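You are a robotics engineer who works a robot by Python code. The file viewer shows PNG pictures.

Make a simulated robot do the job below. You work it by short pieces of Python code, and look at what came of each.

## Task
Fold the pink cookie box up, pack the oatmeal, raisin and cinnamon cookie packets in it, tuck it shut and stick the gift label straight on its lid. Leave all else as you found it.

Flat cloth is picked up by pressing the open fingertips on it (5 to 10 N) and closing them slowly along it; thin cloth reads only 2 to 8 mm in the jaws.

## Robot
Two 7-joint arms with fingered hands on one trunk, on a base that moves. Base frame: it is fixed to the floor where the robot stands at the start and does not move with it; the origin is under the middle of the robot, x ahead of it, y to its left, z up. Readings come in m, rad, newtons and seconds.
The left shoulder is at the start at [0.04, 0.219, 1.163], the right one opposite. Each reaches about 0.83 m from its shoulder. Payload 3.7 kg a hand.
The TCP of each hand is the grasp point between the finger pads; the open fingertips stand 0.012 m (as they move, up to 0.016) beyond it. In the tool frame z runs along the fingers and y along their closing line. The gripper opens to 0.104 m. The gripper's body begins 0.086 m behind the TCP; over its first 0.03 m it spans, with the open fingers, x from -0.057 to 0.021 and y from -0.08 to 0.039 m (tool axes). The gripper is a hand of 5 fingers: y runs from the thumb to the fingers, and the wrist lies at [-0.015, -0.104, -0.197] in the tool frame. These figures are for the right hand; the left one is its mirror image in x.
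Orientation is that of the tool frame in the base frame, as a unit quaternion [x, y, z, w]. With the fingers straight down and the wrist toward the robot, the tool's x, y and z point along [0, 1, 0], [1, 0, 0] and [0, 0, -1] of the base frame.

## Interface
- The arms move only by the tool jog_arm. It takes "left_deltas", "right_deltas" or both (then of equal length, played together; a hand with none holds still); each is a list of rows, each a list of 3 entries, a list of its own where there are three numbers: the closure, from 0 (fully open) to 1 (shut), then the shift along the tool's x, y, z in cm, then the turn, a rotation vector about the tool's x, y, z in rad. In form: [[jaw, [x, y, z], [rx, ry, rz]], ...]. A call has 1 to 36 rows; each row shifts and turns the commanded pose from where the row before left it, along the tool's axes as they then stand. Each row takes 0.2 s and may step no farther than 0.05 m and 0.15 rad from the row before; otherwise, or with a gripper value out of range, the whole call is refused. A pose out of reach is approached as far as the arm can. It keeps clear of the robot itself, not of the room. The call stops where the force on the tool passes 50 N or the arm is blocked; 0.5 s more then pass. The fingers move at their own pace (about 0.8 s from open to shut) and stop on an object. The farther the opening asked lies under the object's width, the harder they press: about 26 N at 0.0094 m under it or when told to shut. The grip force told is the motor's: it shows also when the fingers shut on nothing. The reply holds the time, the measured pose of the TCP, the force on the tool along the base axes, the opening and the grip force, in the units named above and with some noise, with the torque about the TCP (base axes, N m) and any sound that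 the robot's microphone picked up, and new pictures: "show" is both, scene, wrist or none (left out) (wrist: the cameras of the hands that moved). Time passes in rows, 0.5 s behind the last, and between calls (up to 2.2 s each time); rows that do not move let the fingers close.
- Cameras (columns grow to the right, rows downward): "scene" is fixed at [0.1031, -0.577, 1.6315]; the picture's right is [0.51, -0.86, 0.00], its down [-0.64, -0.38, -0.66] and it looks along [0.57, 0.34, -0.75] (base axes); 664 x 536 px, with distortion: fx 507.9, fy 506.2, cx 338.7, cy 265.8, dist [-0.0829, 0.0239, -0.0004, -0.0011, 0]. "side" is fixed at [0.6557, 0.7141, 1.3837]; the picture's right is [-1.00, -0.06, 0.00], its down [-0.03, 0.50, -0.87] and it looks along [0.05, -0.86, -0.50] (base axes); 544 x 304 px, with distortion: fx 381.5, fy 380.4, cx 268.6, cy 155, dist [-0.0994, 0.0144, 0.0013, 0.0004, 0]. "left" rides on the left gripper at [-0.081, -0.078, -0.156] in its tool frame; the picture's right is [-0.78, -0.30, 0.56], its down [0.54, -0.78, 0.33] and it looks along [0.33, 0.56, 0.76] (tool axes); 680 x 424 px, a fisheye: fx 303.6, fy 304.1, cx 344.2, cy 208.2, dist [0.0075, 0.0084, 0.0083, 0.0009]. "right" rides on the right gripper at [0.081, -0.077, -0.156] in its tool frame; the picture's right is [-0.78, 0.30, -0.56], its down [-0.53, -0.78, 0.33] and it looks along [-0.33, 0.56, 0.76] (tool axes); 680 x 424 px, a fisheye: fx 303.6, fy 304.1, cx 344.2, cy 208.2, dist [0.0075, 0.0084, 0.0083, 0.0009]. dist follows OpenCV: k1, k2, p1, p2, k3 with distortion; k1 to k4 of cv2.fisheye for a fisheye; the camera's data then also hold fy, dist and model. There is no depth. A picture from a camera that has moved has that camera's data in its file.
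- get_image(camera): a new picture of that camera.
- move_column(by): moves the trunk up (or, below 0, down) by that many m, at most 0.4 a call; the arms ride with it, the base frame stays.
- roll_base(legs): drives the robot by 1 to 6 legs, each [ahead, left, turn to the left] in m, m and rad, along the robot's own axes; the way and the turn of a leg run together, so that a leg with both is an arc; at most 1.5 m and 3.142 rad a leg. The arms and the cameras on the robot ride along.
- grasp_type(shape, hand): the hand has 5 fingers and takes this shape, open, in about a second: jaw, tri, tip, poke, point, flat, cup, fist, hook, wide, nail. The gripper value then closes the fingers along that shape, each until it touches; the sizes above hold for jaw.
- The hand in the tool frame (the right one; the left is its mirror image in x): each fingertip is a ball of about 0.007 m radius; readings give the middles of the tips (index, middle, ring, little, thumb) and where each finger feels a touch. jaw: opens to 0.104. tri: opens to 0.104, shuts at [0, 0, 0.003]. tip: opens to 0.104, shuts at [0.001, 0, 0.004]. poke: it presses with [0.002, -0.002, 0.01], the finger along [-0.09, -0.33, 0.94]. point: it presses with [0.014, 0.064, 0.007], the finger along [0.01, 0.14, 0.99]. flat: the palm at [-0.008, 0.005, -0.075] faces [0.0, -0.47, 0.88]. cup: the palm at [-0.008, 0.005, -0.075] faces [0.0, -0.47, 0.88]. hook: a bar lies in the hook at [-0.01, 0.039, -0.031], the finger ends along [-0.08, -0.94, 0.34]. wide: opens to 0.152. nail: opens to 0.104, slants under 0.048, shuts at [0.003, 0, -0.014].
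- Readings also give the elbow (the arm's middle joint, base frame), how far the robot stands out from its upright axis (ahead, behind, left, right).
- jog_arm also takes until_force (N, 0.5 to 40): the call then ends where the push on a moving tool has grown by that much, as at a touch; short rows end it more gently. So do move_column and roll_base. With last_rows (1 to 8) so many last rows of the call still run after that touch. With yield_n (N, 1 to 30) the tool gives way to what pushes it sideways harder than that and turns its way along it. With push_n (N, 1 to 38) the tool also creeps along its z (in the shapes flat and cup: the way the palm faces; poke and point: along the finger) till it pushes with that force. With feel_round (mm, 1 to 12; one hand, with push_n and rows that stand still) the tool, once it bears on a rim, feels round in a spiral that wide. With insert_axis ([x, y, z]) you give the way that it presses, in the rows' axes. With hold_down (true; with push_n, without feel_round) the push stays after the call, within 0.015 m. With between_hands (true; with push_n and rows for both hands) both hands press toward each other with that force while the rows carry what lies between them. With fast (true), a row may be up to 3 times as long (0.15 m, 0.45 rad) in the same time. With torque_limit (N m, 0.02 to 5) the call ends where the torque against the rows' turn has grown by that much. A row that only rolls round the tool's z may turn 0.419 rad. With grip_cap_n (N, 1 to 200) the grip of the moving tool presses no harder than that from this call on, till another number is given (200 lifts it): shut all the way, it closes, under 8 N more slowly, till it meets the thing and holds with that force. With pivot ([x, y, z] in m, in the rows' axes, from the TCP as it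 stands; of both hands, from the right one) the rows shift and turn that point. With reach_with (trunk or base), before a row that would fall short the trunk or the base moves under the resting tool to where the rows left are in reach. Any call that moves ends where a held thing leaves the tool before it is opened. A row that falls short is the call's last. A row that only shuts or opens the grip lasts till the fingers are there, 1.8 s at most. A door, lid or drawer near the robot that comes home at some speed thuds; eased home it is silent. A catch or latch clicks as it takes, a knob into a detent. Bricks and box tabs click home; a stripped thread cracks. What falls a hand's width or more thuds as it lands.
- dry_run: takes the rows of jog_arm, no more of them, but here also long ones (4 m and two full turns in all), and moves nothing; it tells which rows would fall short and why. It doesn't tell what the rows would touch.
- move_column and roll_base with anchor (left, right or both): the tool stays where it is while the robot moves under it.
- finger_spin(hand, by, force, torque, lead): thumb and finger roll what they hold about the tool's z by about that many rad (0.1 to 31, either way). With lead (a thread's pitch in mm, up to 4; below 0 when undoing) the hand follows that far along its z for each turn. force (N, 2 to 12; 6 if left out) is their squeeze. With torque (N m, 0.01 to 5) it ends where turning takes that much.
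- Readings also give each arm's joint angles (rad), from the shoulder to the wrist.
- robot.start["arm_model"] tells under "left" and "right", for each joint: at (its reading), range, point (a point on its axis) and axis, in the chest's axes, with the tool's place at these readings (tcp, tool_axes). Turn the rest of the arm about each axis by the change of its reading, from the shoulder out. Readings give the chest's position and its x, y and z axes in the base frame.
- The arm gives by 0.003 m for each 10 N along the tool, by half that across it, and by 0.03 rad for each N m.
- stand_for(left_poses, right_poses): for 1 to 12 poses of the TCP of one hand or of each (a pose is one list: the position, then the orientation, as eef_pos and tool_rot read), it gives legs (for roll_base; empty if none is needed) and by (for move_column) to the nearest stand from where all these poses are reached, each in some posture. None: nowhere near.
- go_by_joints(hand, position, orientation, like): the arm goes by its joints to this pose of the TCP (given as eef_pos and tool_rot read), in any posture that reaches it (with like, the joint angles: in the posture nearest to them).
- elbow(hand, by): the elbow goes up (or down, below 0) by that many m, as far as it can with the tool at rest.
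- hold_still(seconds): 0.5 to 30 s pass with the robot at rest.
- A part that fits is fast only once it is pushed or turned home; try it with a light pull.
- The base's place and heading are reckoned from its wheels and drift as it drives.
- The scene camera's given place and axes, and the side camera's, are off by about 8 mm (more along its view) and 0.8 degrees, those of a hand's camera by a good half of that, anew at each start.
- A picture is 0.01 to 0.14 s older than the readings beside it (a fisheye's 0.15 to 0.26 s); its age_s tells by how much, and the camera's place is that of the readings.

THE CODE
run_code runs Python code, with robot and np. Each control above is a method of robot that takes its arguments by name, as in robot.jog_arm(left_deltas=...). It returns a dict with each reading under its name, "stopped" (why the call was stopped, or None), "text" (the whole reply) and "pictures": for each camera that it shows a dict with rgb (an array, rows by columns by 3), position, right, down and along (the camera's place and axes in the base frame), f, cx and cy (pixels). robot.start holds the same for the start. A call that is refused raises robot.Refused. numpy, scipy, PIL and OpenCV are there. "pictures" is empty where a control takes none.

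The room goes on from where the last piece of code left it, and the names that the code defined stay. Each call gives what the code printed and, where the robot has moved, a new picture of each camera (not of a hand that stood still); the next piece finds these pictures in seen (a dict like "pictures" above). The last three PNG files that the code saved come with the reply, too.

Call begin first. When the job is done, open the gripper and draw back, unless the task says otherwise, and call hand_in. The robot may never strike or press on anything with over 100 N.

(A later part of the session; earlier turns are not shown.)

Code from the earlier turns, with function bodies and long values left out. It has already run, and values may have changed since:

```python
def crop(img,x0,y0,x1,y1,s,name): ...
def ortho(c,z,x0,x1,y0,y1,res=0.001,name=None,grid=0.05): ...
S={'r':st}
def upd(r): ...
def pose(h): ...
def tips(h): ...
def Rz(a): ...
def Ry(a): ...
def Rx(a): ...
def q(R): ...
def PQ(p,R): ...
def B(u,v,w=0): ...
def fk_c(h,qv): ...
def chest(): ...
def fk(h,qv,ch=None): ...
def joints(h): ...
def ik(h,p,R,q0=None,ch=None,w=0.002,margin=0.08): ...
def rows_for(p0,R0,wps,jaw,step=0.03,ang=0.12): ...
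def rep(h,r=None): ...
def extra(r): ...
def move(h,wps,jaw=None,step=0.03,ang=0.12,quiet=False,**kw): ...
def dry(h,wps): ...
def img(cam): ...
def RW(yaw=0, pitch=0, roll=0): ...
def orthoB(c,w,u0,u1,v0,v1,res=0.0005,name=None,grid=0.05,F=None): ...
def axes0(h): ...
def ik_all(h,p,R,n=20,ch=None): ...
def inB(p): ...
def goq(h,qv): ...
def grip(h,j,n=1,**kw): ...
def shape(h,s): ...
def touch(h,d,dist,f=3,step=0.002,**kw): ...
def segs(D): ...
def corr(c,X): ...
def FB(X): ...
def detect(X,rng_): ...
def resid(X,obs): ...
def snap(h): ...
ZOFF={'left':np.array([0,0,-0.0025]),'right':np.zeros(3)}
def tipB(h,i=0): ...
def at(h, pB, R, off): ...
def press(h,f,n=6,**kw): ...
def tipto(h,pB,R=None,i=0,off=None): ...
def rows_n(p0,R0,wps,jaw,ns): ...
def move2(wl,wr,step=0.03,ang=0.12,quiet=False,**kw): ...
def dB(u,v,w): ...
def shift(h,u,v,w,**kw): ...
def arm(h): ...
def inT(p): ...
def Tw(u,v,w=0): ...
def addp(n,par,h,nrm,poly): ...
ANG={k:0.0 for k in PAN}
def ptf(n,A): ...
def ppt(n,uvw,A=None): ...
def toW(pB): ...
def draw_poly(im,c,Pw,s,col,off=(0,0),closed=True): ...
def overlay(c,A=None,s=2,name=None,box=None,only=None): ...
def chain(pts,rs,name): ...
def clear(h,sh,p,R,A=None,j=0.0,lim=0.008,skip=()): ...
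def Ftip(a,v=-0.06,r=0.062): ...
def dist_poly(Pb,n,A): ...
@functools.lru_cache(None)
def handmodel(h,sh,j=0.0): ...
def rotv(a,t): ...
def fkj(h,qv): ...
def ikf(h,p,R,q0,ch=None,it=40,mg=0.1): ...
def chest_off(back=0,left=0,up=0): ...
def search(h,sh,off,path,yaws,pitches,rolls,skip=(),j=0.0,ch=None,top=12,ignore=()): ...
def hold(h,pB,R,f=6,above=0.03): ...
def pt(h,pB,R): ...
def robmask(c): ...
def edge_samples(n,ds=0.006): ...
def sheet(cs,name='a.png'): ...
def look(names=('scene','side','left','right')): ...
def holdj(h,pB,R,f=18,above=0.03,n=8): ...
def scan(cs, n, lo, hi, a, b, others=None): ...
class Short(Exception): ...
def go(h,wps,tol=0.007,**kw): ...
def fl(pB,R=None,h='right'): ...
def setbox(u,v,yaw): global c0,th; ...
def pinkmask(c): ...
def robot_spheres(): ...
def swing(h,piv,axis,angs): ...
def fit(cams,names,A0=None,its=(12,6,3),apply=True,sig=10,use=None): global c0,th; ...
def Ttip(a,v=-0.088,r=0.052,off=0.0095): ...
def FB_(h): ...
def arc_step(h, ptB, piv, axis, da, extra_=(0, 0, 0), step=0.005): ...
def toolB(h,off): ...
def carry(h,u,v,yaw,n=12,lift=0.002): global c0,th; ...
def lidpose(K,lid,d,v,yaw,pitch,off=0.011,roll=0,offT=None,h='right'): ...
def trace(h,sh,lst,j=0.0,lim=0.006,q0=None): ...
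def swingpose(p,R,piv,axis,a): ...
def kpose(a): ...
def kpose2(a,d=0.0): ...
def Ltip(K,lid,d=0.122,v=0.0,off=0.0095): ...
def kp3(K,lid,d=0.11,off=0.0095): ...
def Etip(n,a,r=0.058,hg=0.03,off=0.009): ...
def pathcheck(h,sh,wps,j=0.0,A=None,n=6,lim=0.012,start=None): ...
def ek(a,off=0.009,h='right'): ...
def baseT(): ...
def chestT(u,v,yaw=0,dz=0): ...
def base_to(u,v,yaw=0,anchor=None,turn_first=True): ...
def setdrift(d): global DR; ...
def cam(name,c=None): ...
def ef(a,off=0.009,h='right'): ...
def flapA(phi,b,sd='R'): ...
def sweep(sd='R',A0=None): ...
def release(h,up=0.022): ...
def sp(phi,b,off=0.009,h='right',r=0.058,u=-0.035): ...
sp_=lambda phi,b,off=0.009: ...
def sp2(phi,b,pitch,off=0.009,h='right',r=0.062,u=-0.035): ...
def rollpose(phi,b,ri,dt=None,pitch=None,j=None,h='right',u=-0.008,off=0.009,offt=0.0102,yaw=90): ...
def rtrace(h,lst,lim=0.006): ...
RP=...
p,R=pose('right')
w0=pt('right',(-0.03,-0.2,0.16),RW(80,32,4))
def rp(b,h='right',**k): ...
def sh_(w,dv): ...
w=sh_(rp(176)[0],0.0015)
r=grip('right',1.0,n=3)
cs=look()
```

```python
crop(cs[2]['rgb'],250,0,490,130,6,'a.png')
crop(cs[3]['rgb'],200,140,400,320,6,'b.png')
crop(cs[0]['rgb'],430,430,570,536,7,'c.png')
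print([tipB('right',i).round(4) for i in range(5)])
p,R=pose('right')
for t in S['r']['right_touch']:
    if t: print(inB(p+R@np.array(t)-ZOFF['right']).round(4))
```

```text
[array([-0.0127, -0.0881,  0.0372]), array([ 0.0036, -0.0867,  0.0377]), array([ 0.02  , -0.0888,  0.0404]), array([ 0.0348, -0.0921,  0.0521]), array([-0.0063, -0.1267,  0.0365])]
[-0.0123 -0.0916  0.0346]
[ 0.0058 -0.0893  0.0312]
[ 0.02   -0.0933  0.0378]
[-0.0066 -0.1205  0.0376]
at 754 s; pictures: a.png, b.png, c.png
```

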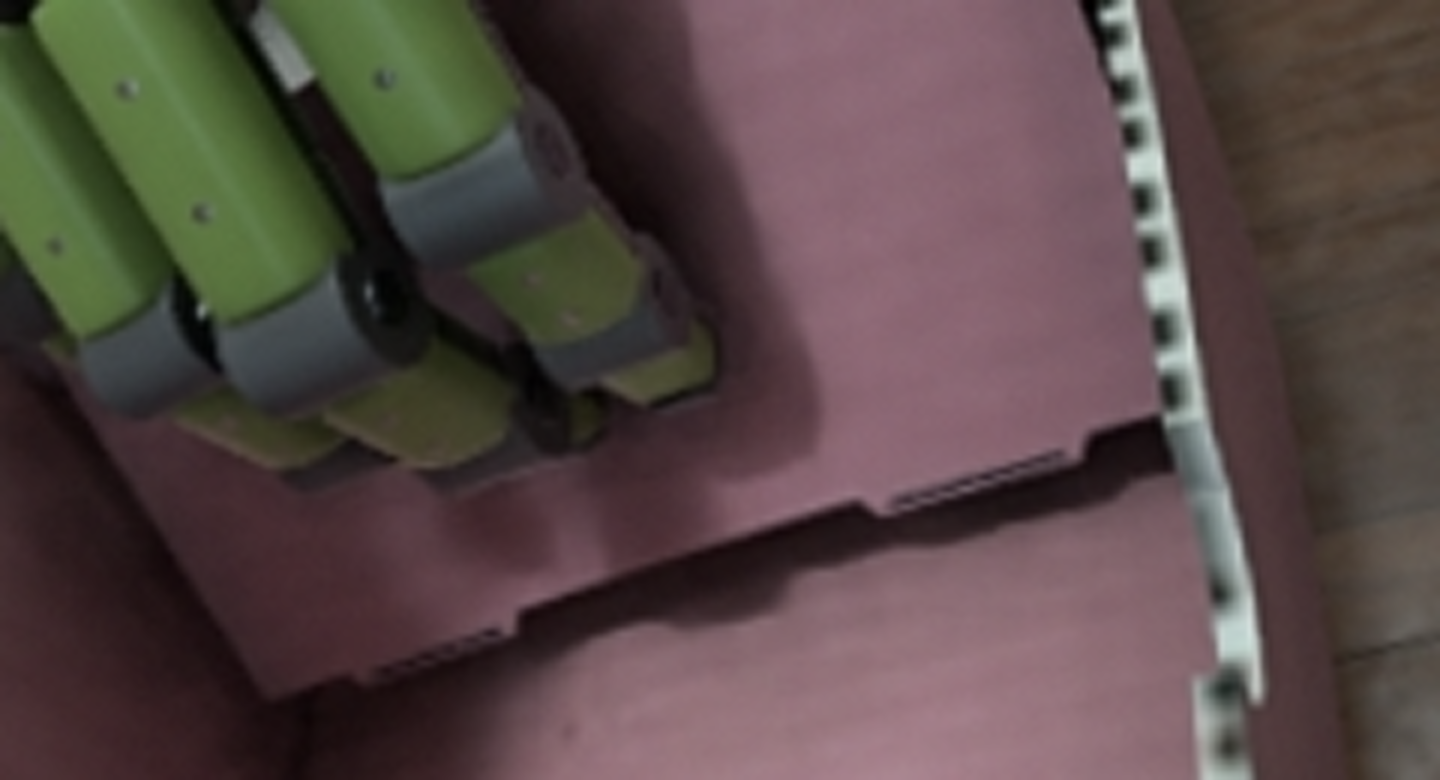

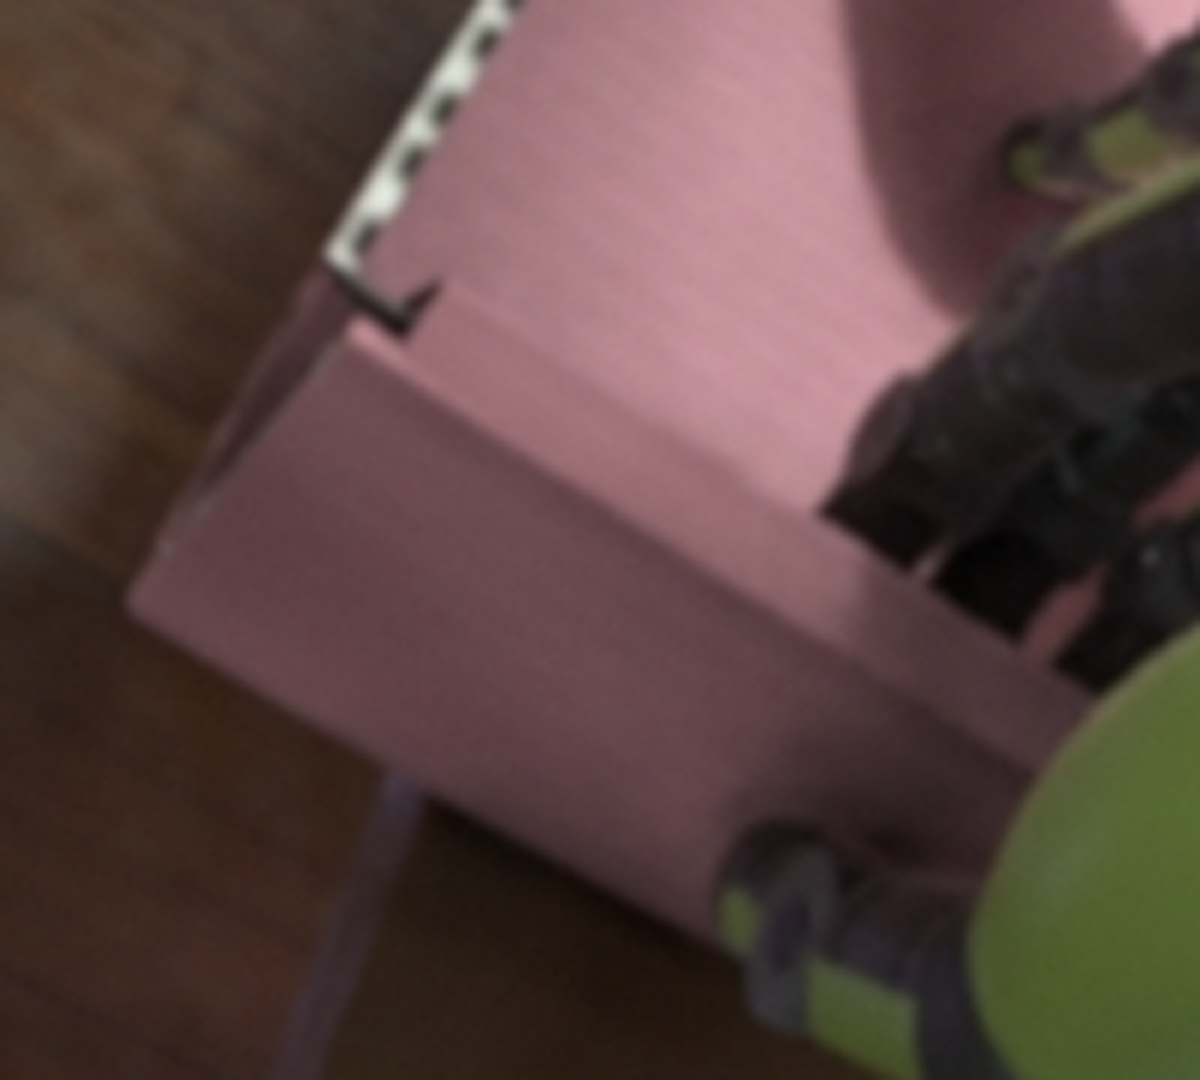

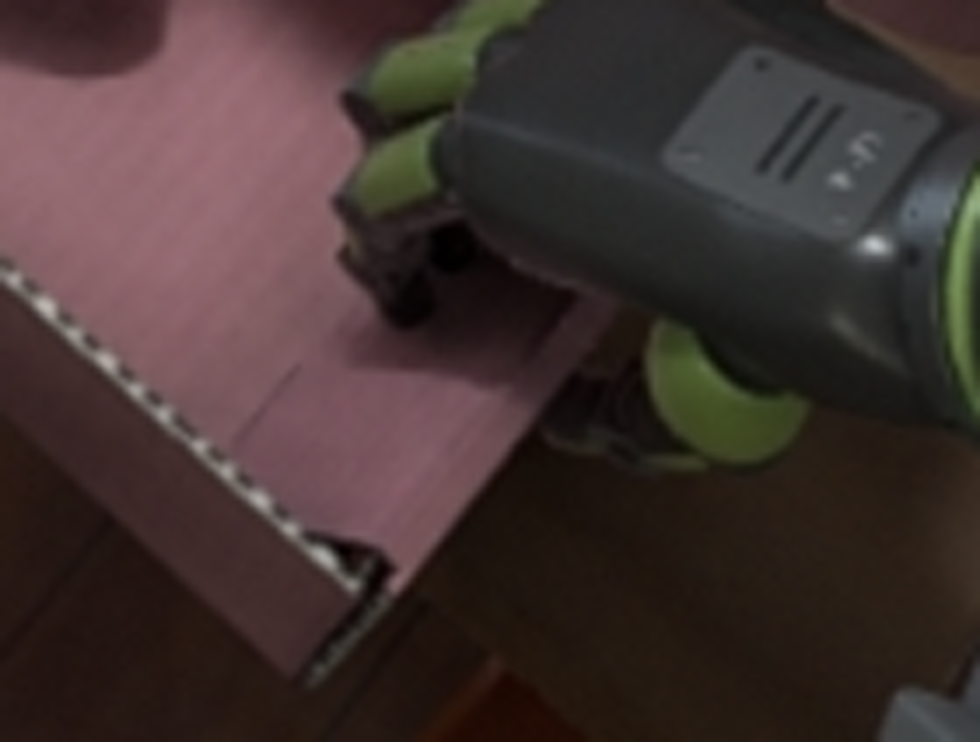

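```python
def st(h='right'): 
    F=FB_(h); r=S['r']; print('F',F.round(1),'gap',r[h+'_finger_gap'],'gf',r[h+'_gripper_force'],'tcp',inB(pose(h)[0]-ZOFF[h]).round(4),'touch',[None if t is None else inB(pose(h)[0]+pose(h)[1]@np.array(t)-ZOFF[h]).round(3).tolist() for t in (r.get(h+'_touch') or [])]); return F
def mv(h,w,**kw):
    r=move(h,[w],quiet=True,**kw)
    for l in r['text'].split('\n'):
        if any(k in l.lower() for k in('sound','click','thud','crack','microph','heard','stopped')): print('  SOUND',l)
    return r
mv('right',sh_(rp(140)[0],0.002),step=0.004,ang=0.04); st()
mv('right',sh_(rp(135)[0],0.006),step=0.003,ang=0.04); st()
cs=look(); crop(cs[3]['rgb'],190,140,390,320,5,'b.png'); crop(cs[0]['rgb'],430,430,570,536,7,'c.png')
```

```text
F [0.1 1.1 0.3] gap 0.042 gf 0.0 tcp [-0.0102 -0.1064  0.0396] touch [[-0.016, -0.083, 0.035], None, None, None, None]
F [-0.4 -2.1 -0.7] gap 0.0465 gf 0.0 tcp [-0.0074 -0.0967  0.0497] touch [None, None, None, None, [-0.008, -0.121, 0.042]]
at 759 s; pictures: scene, right, side, b.png, c.png
```

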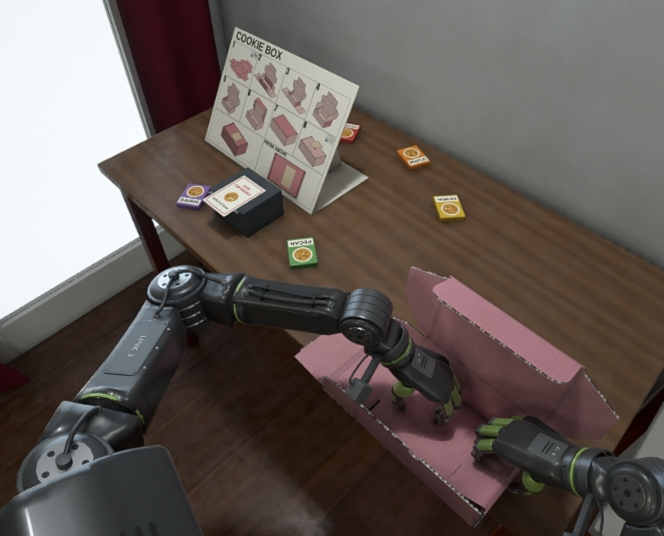

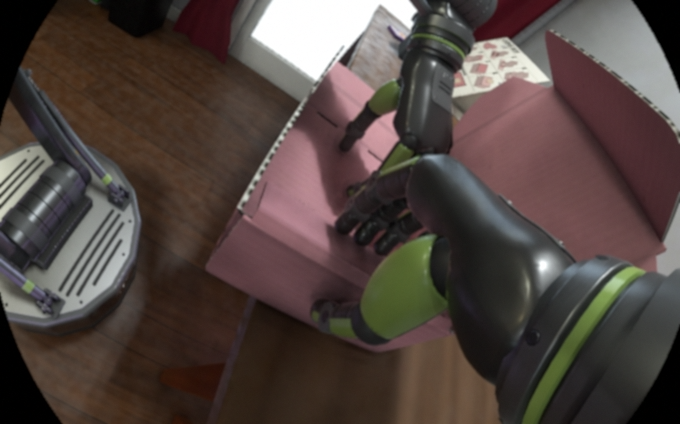

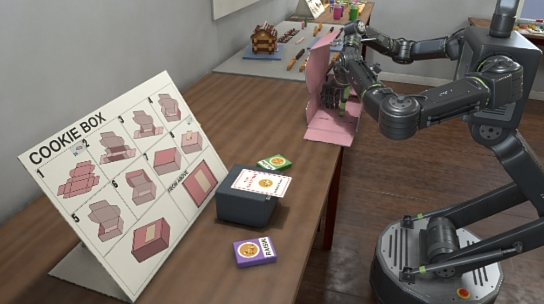

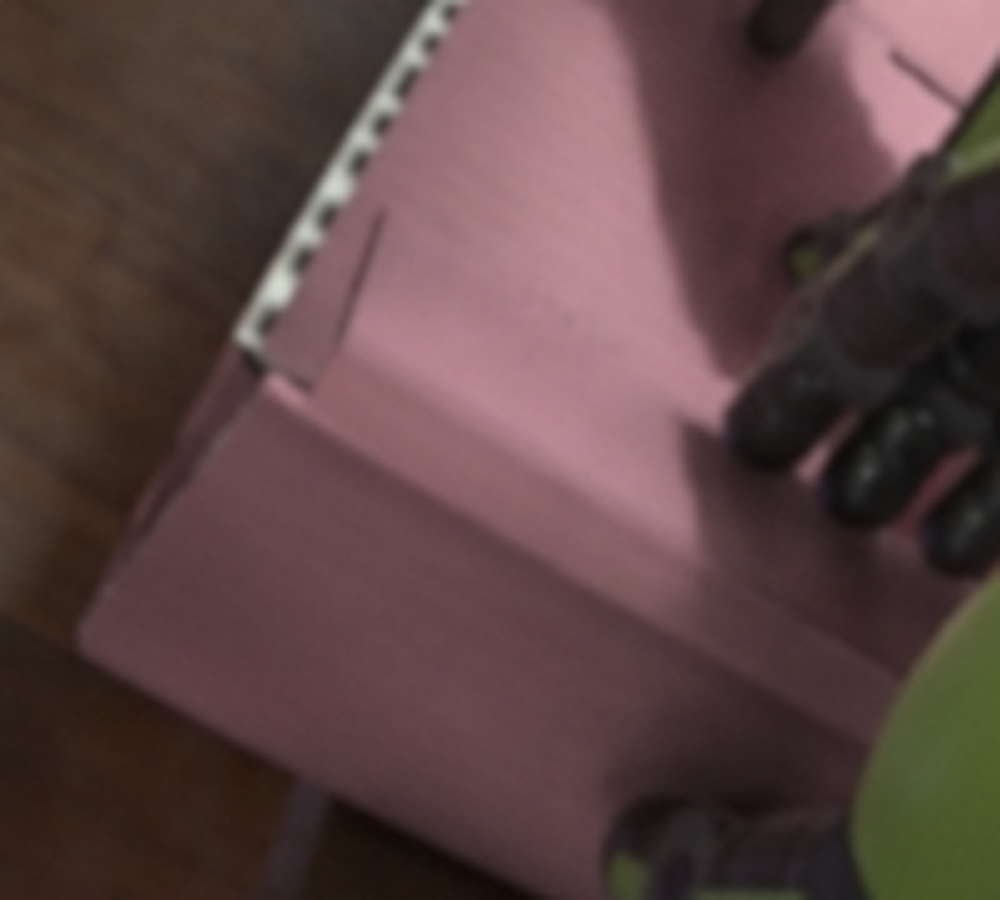

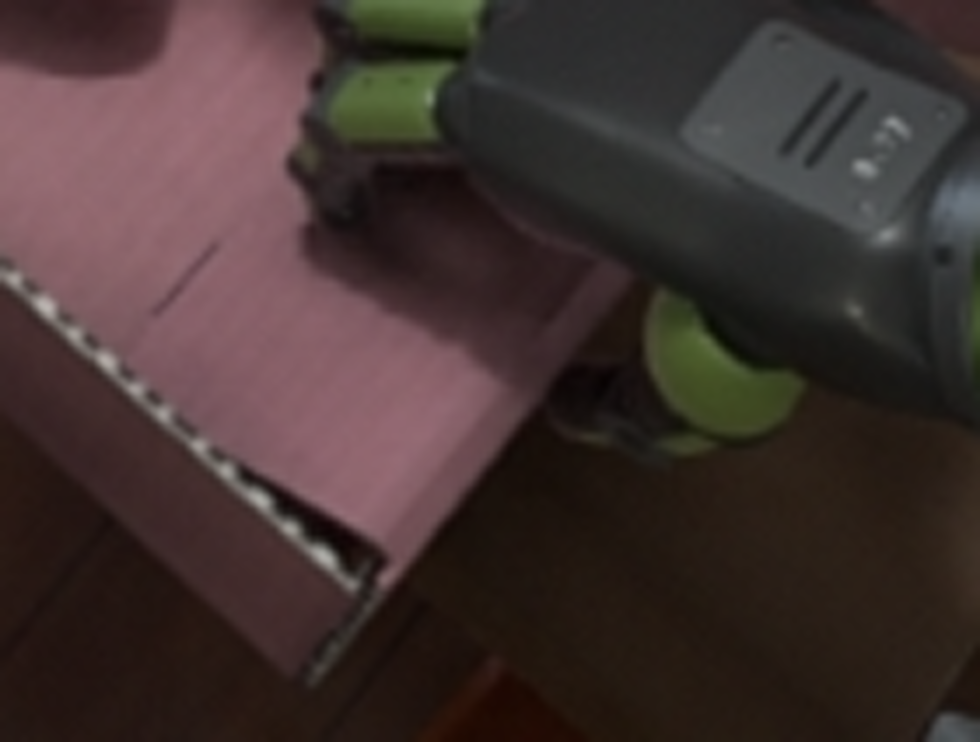

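```python
mv('right',sh_(rp(135)[0],0.008),step=0.002,ang=0.04); st()
cs=look(); crop(cs[3]['rgb'],190,140,390,320,4,'b.png')
dv=0.008
for b in (143,151,158,165):
    mv('right',sh_(rp(b)[0],dv),step=0.003,ang=0.04); F=st()
    if S['r']['right_gripper_force']>12: break
cs=look(); crop(cs[3]['rgb'],190,140,390,320,4,'c.png'); crop(cs[2]['rgb'],250,0,490,130,4,'a.png')
```

```text
F [-0.2 -5.4  0.4] gap 0.0473 gf 0.1 tcp [-0.0075 -0.0945  0.051 ] touch [None, None, None, None, [-0.007, -0.12, 0.043]]
F [ 0.3 -6.5  3.5] gap 0.0422 gf 7.7 tcp [-0.0064 -0.0949  0.047 ] touch [[-0.012, -0.073, 0.043], None, None, None, [-0.006, -0.119, 0.041]]
F [ 0.4 -4.6  3. ] gap 0.038 gf 8.7 tcp [-0.0094 -0.0951  0.041 ] touch [[-0.016, -0.076, 0.036], None, [0.018, -0.078, 0.04], None, [-0.008, -0.117, 0.035]]
F [-0.3 -3.   2.4] gap 0.0302 gf 3.1 tcp [-0.0092 -0.1001  0.0413] touch [None, None, [0.018, -0.085, 0.039], None, [-0.009, -0.117, 0.036]]
F [-0.8 -4.3  2.6] gap 0.026 gf 6.3 tcp [-0.0073 -0.1038  0.038 ] touch [[-0.013, -0.091, 0.034], None, [0.02, -0.092, 0.039], None, [-0.007, -0.115, 0.034]]
at 769 s; pictures: scene, right, side, b.png, c.png, a.png
```

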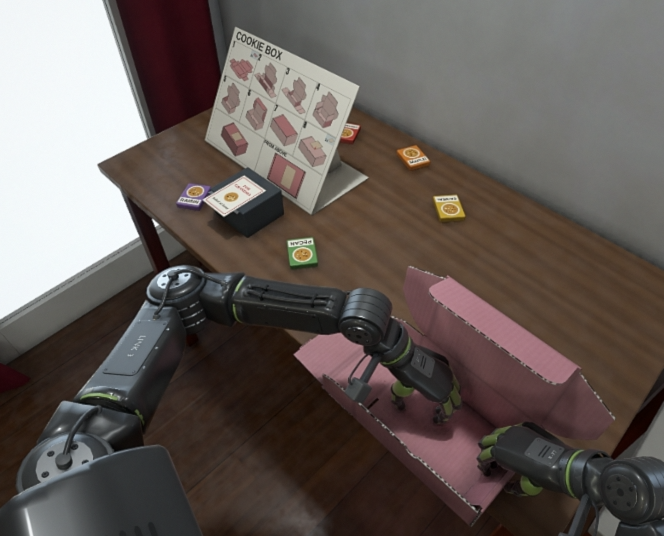

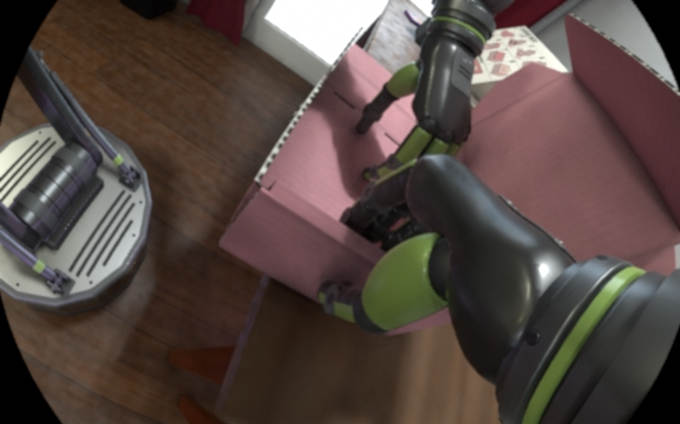

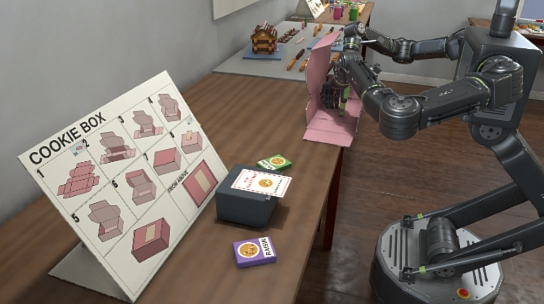

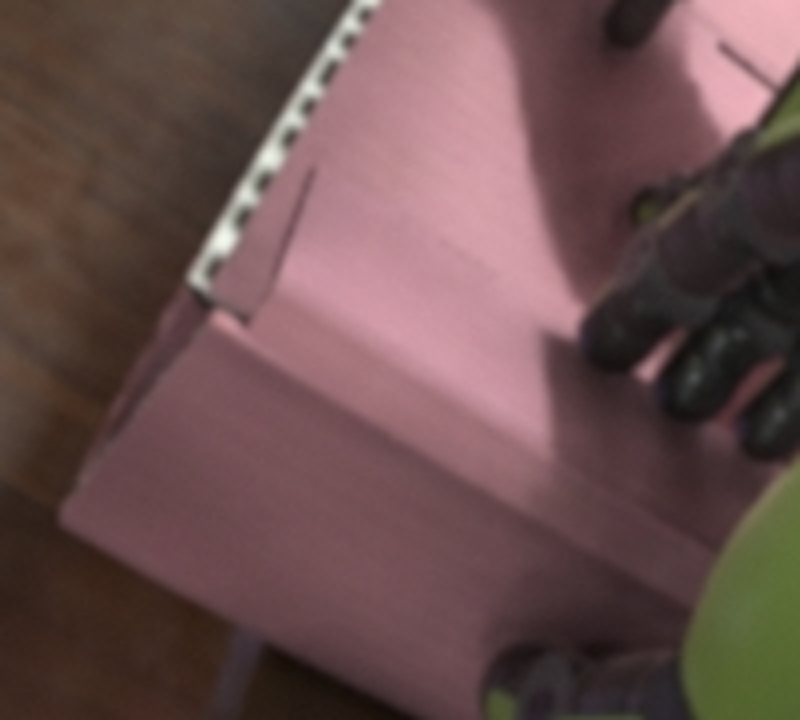

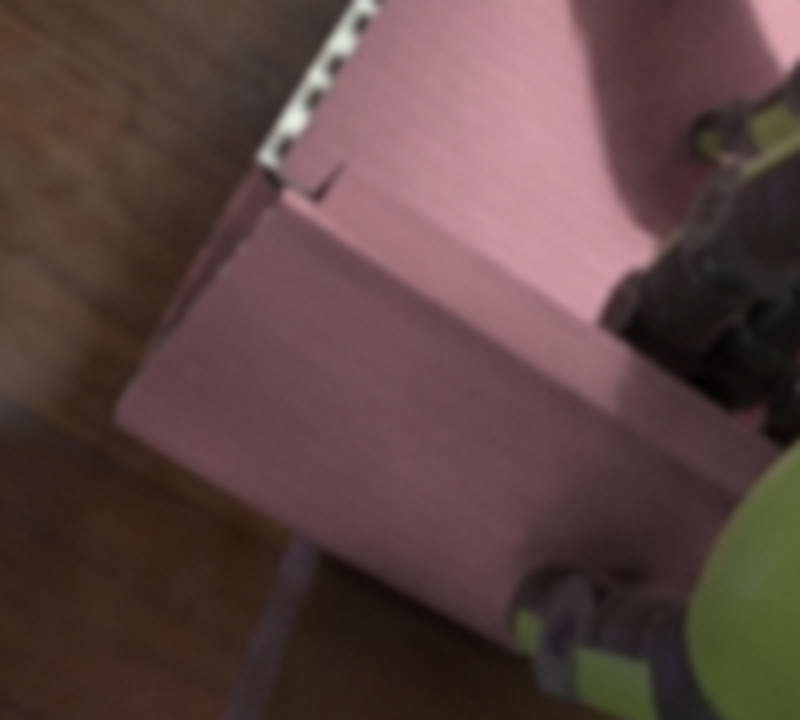

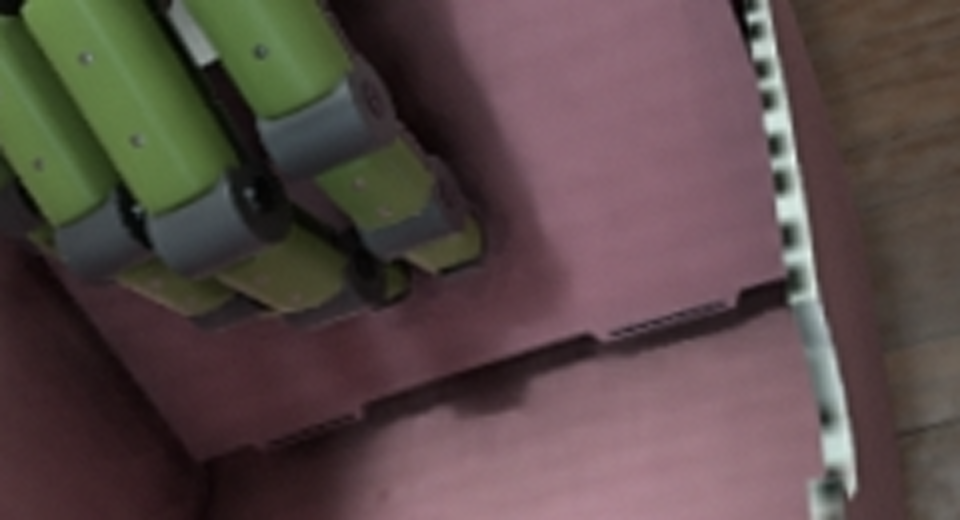

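```python
for b in (170,175,180):
    mv('right',sh_(rp(b)[0],0.008),step=0.003,ang=0.04); F=st()
    if S['r']['right_gripper_force']>20: break
cs=look(); crop(cs[3]['rgb'],190,140,390,320,4,'c.png'); crop(cs[2]['rgb'],250,0,490,130,4,'a.png')
```

```text
F [ 0.1 -4.4  1.3] gap 0.0217 gf 3.7 tcp [-0.0083 -0.1041  0.037 ] touch [[-0.014, -0.093, 0.032], [0.002, -0.093, 0.033], None, None, [-0.007, -0.117, 0.033]]
F [ 0.8 -3.3  1.6] gap 0.0182 gf 5.1 tcp [-0.0079 -0.1076  0.0377] touch [[-0.014, -0.098, 0.034], None, None, None, [-0.008, -0.117, 0.035]]
F [-0.2 -4.8  3. ] gap 0.0133 gf 4.7 tcp [-0.0075 -0.1095  0.0343] touch [[-0.013, -0.103, 0.03], None, None, None, [-0.007, -0.117, 0.032]]
at 774 s; pictures: scene, right, side, c.png, a.png
```

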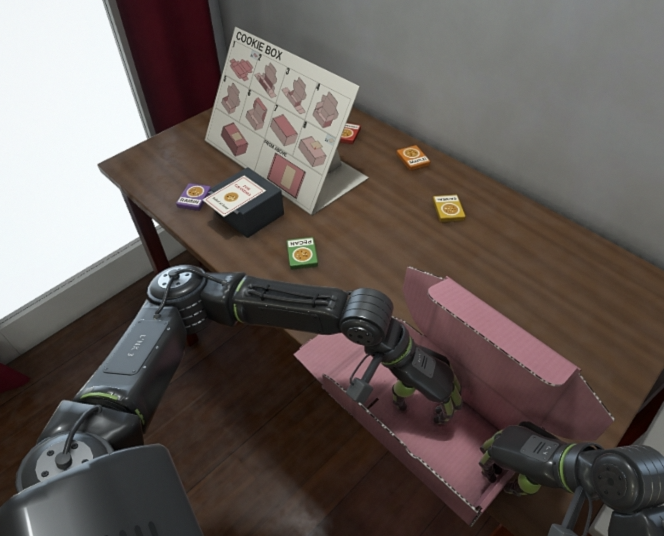

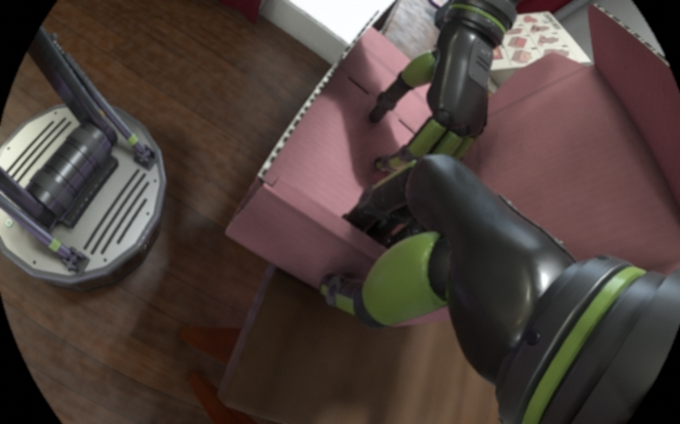

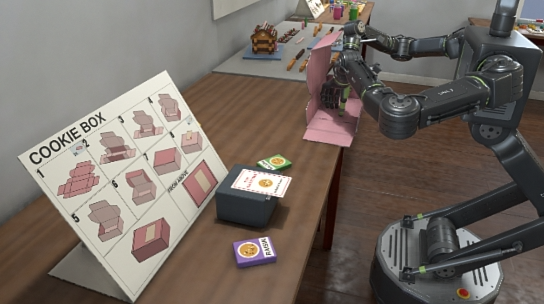

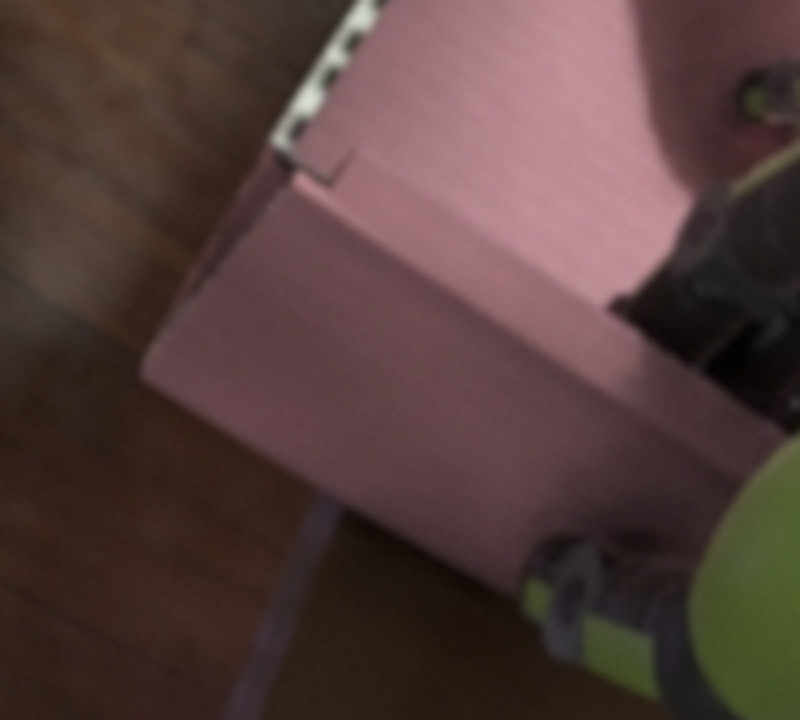

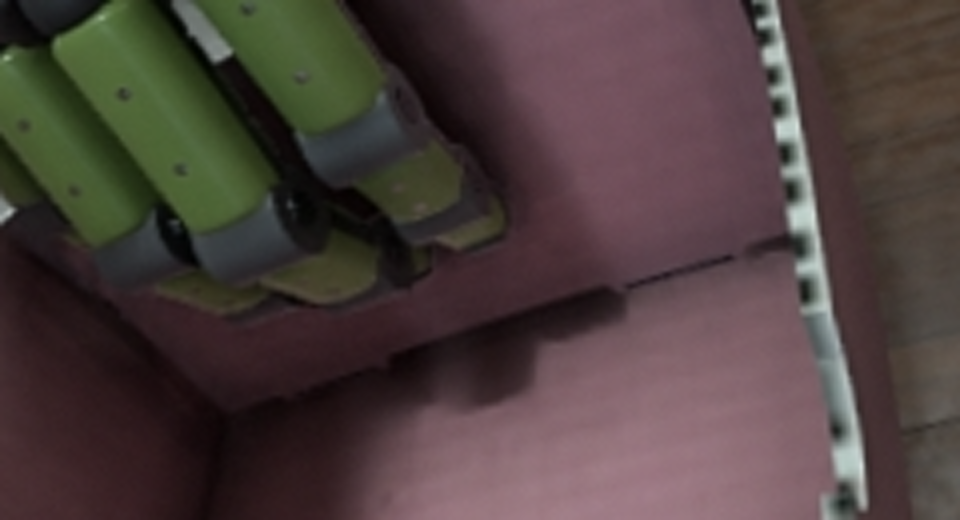

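```python
p,R=pose('right')
r=mv('right',(p+dB(0,-0.002,0),None,1.0),step=0.003); print(r['text'] if 'click' in r['text'] else ''); st()
r=grip('right',1.0,n=3); extra(r)
cs=look(); crop(cs[3]['rgb'],190,140,390,320,4,'c.png'); crop(cs[2]['rgb'],250,0,490,130,4,'a.png')
```

```text
F [ 0.8 -6.9  2.4] gap 0.0102 gf 26.0 tcp [-0.0084 -0.1122  0.0337] touch [[-0.015, -0.109, 0.032], [0.003, -0.108, 0.032], [0.018, -0.108, 0.035], None, [-0.009, -0.117, 0.032]]
   > left_mean force: [1.04, 1.29, 20.09]
   > left_still pressing with: 20
   > left_touch: [-, [0.0105, 0.0292, 0.0114], -, -, [-0.0051, -0.0351, 0.0115]]
   > right_mean force: [-1.31, -6.66, 2.29]
   > right_touch: [[0.0078, 0.004, 0.0022], [-0.0118, 0.0035, 0.0013], [-0.0267, 0.0038, -0.0006], -, [-0.0001, -0.0051, 0.002]]
   > right joints allow a turn about the tool's z of: [3.316, -2.443]
at 776 s; pictures: scene, right, side, c.png, a.png
```

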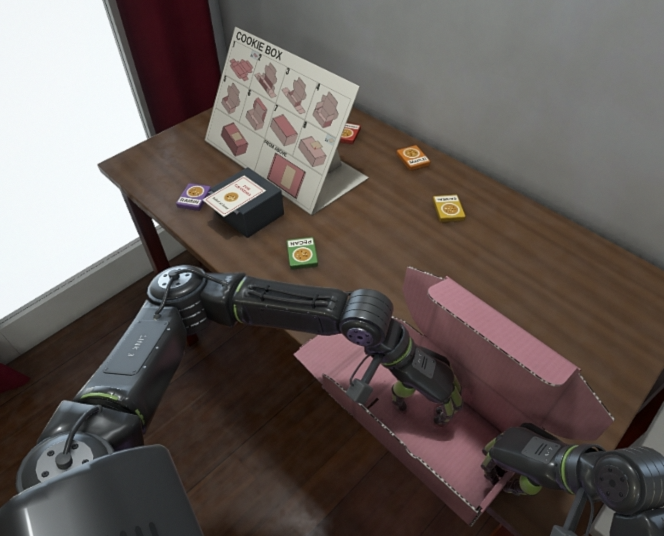

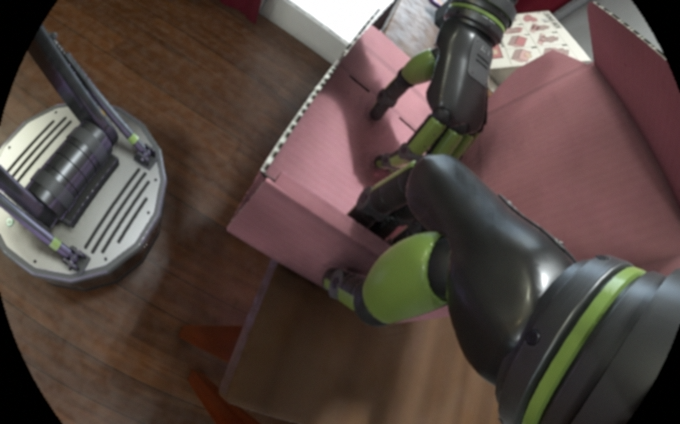

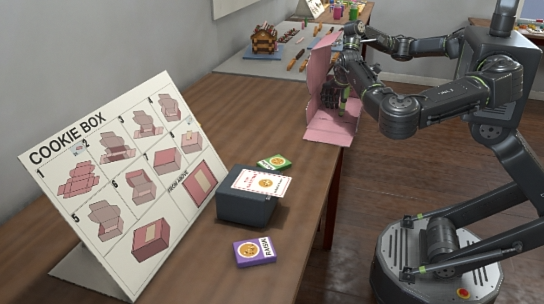

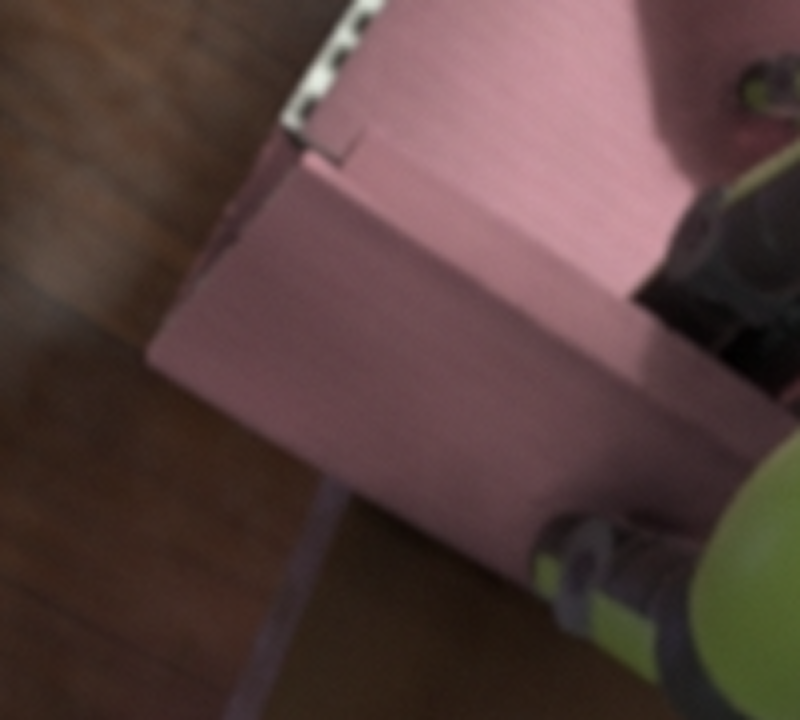

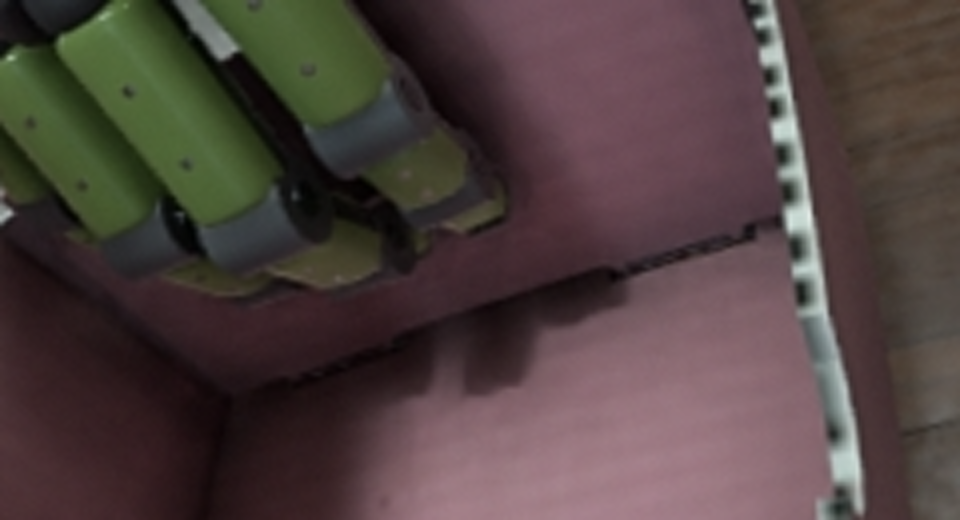

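```python
for k in range(3):
    p,R=pose('right')
    r=mv('right',(p+dB(0,-0.0005,-0.002),None,1.0),step=0.002); extra(r); F=st()
    if F[2]>16: break
cs=look(); crop(cs[3]['rgb'],190,140,390,320,4,'c.png'); crop(cs[2]['rgb'],250,0,490,130,5,'a.png')
```

```text
> left_still pressing with: 20
   > left_touch: [-, [0.0103, 0.029, 0.0122], -, -, [-0.0037, -0.0352, 0.0125]]
   > right_touch: [[0.0048, 0.0042, 0.0034], [-0.0094, 0.0038, 0.0023], [-0.0266, 0.0029, -0.0004], -, [-0.0002, -0.0044, 0.0017]]
   > right joints allow a turn about the tool's z of: [3.316, -2.443]
F [ 0.3 -5.   5.5] gap 0.0097 gf 25.6 tcp [-0.0088 -0.1121  0.0336] touch [[-0.014, -0.109, 0.031], [0.002, -0.107, 0.032], [0.018, -0.108, 0.035], None, [-0.009, -0.118, 0.031]]
   > left_still pressing with: 20
   > left_touch: [-, [0.0108, 0.0292, 0.0126], -, -, [-0.0038, -0.0354, 0.0109]]
   > right_touch: [[0.0048, 0.0042, 0.0026], [-0.0112, 0.0036, 0.0023], [-0.0279, 0.0034, -0.0006], -, [-0.0005, -0.0055, 0.0017]]
   > right joints allow a turn about the tool's z of: [3.316, -2.443]
F [ 0.7 -4.9  8.6] gap 0.0096 gf 25.8 tcp [-0.0091 -0.1121  0.0333] touch [[-0.014, -0.108, 0.031], [0.002, -0.108, 0.031], [0.018, -0.108, 0.034], None, [-0.009, -0.117, 0.031]]
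   > left_still pressing with: 20
   > left_touch: [-, [0.0114, 0.0292, 0.0123], -, -, [-0.0029, -0.0344, 0.0113]]
   > right_touch: [[0.005, 0.0036, 0.0027], [-0.0109, 0.0035, 0.0026], [-0.0266, 0.0032, -0.0014], -, [-0.0003, -0.0056, 0.0016]]
   > right joints allow a turn about the tool's z of: [3.316, -2.443]
F [ 1.8 -2.8 10.6] gap 0.0096 gf 26.5 tcp [-0.0091 -0.1122  0.0332] touch [[-0.014, -0.108, 0.03], [0.002, -0.109, 0.031], [0.018, -0.108, 0.034], None, [-0.01, -0.116, 0.031]]
at 780 s; pictures: scene, side, c.png, a.png
```

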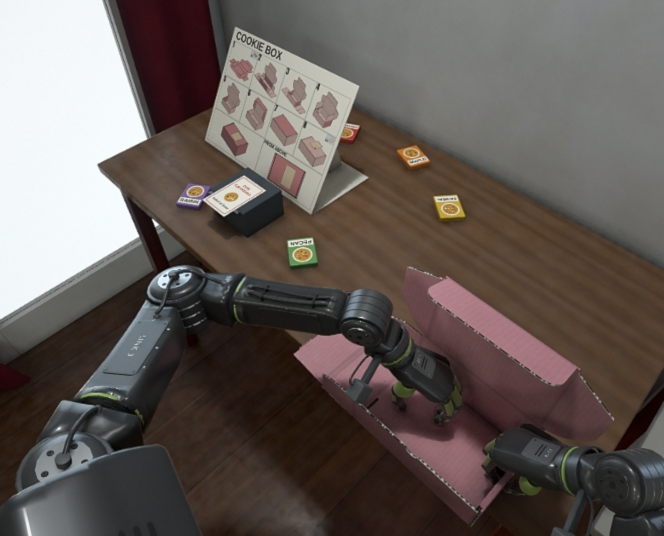

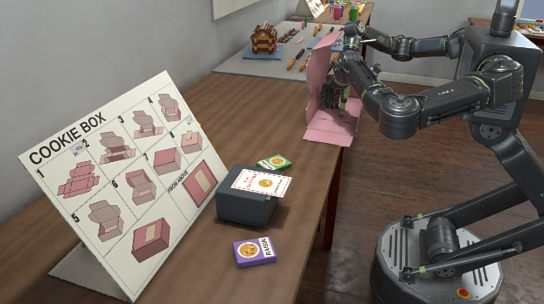

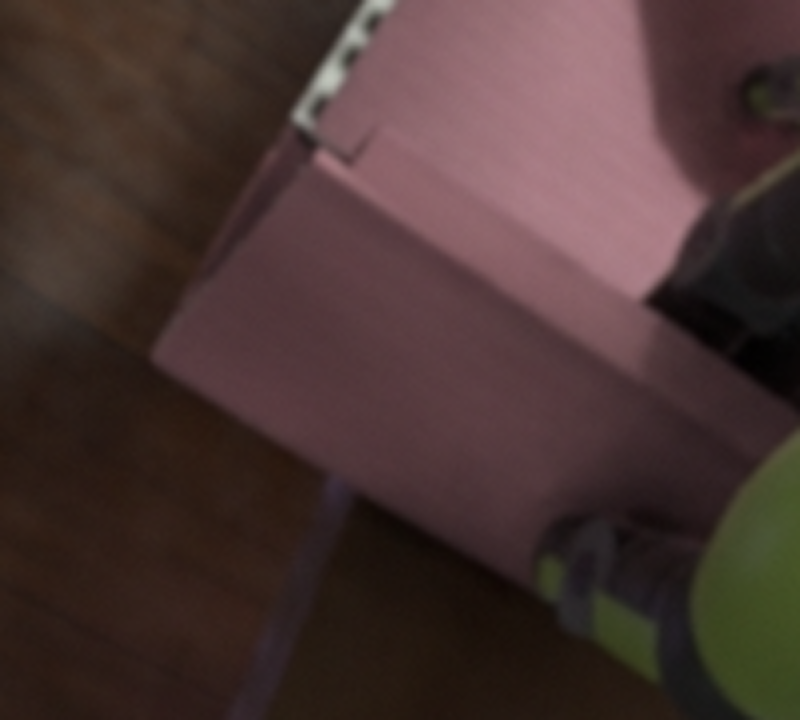

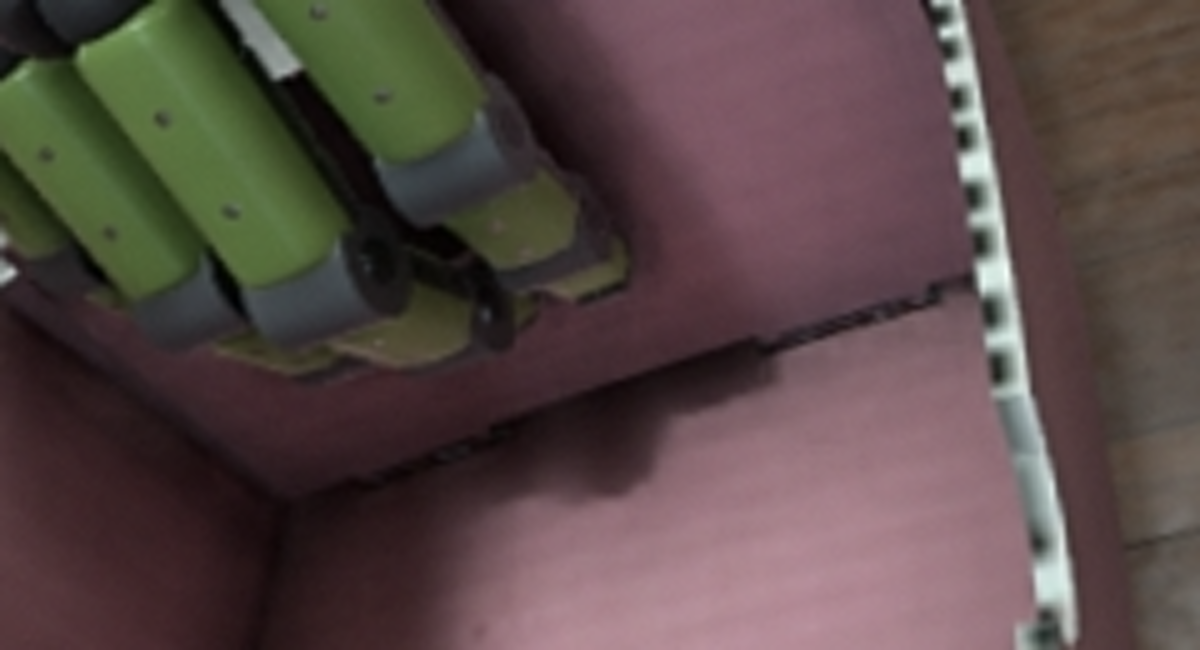

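```python
KNOWN=('stopped','text','clock','eef_pos','tool_rot','contact_force','mean force','still pressing with','moment','finger_gap','gripper_force','shape','fingertips','touch','joint angles','elbow','(down, up)','heading','stands out','chest position','chest axes','pictures',"tool's z of")
def upd(r):
    if 'left_eef_pos' in r: S['r']=r
    for l in r.get('text','').split('\n'):
        k=l.split(':')[0]
        if l.strip() and not any(k.endswith(s) for s in KNOWN): print('  !!',l[:300])
    return r
p,R=pose('right')
mv('right',(p+dB(0,-0.0005,0.004),None,1.0),step=0.002); st()
grip('right',0.83,n=3); st()
grip('right',0.72,n=3); st()
cs=look(); crop(cs[3]['rgb'],190,140,390,320,4,'c.png'); crop(cs[2]['rgb'],250,0,490,130,5,'a.png')
```

```text
F [ 1.  -1.7  3.4] gap 0.0096 gf 26.5 tcp [-0.009  -0.1122  0.0336] touch [[-0.013, -0.108, 0.031], [0.002, -0.108, 0.032], [0.018, -0.108, 0.034], None, [-0.008, -0.117, 0.031]]
F [-0.   1.2  0.8] gap 0.0182 gf 0.2 tcp [-0.008  -0.1107  0.0327] touch [[-0.013, -0.104, 0.029], [0.003, -0.104, 0.03], None, None, None]
F [-0.4  1.  -0. ] gap 0.0285 gf 0.1 tcp [-0.008  -0.1107  0.0325] touch [[-0.014, -0.096, 0.026], [0.003, -0.096, 0.026], None, None, None]
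at 786 s; pictures: scene, right, side, c.png, a.png
```

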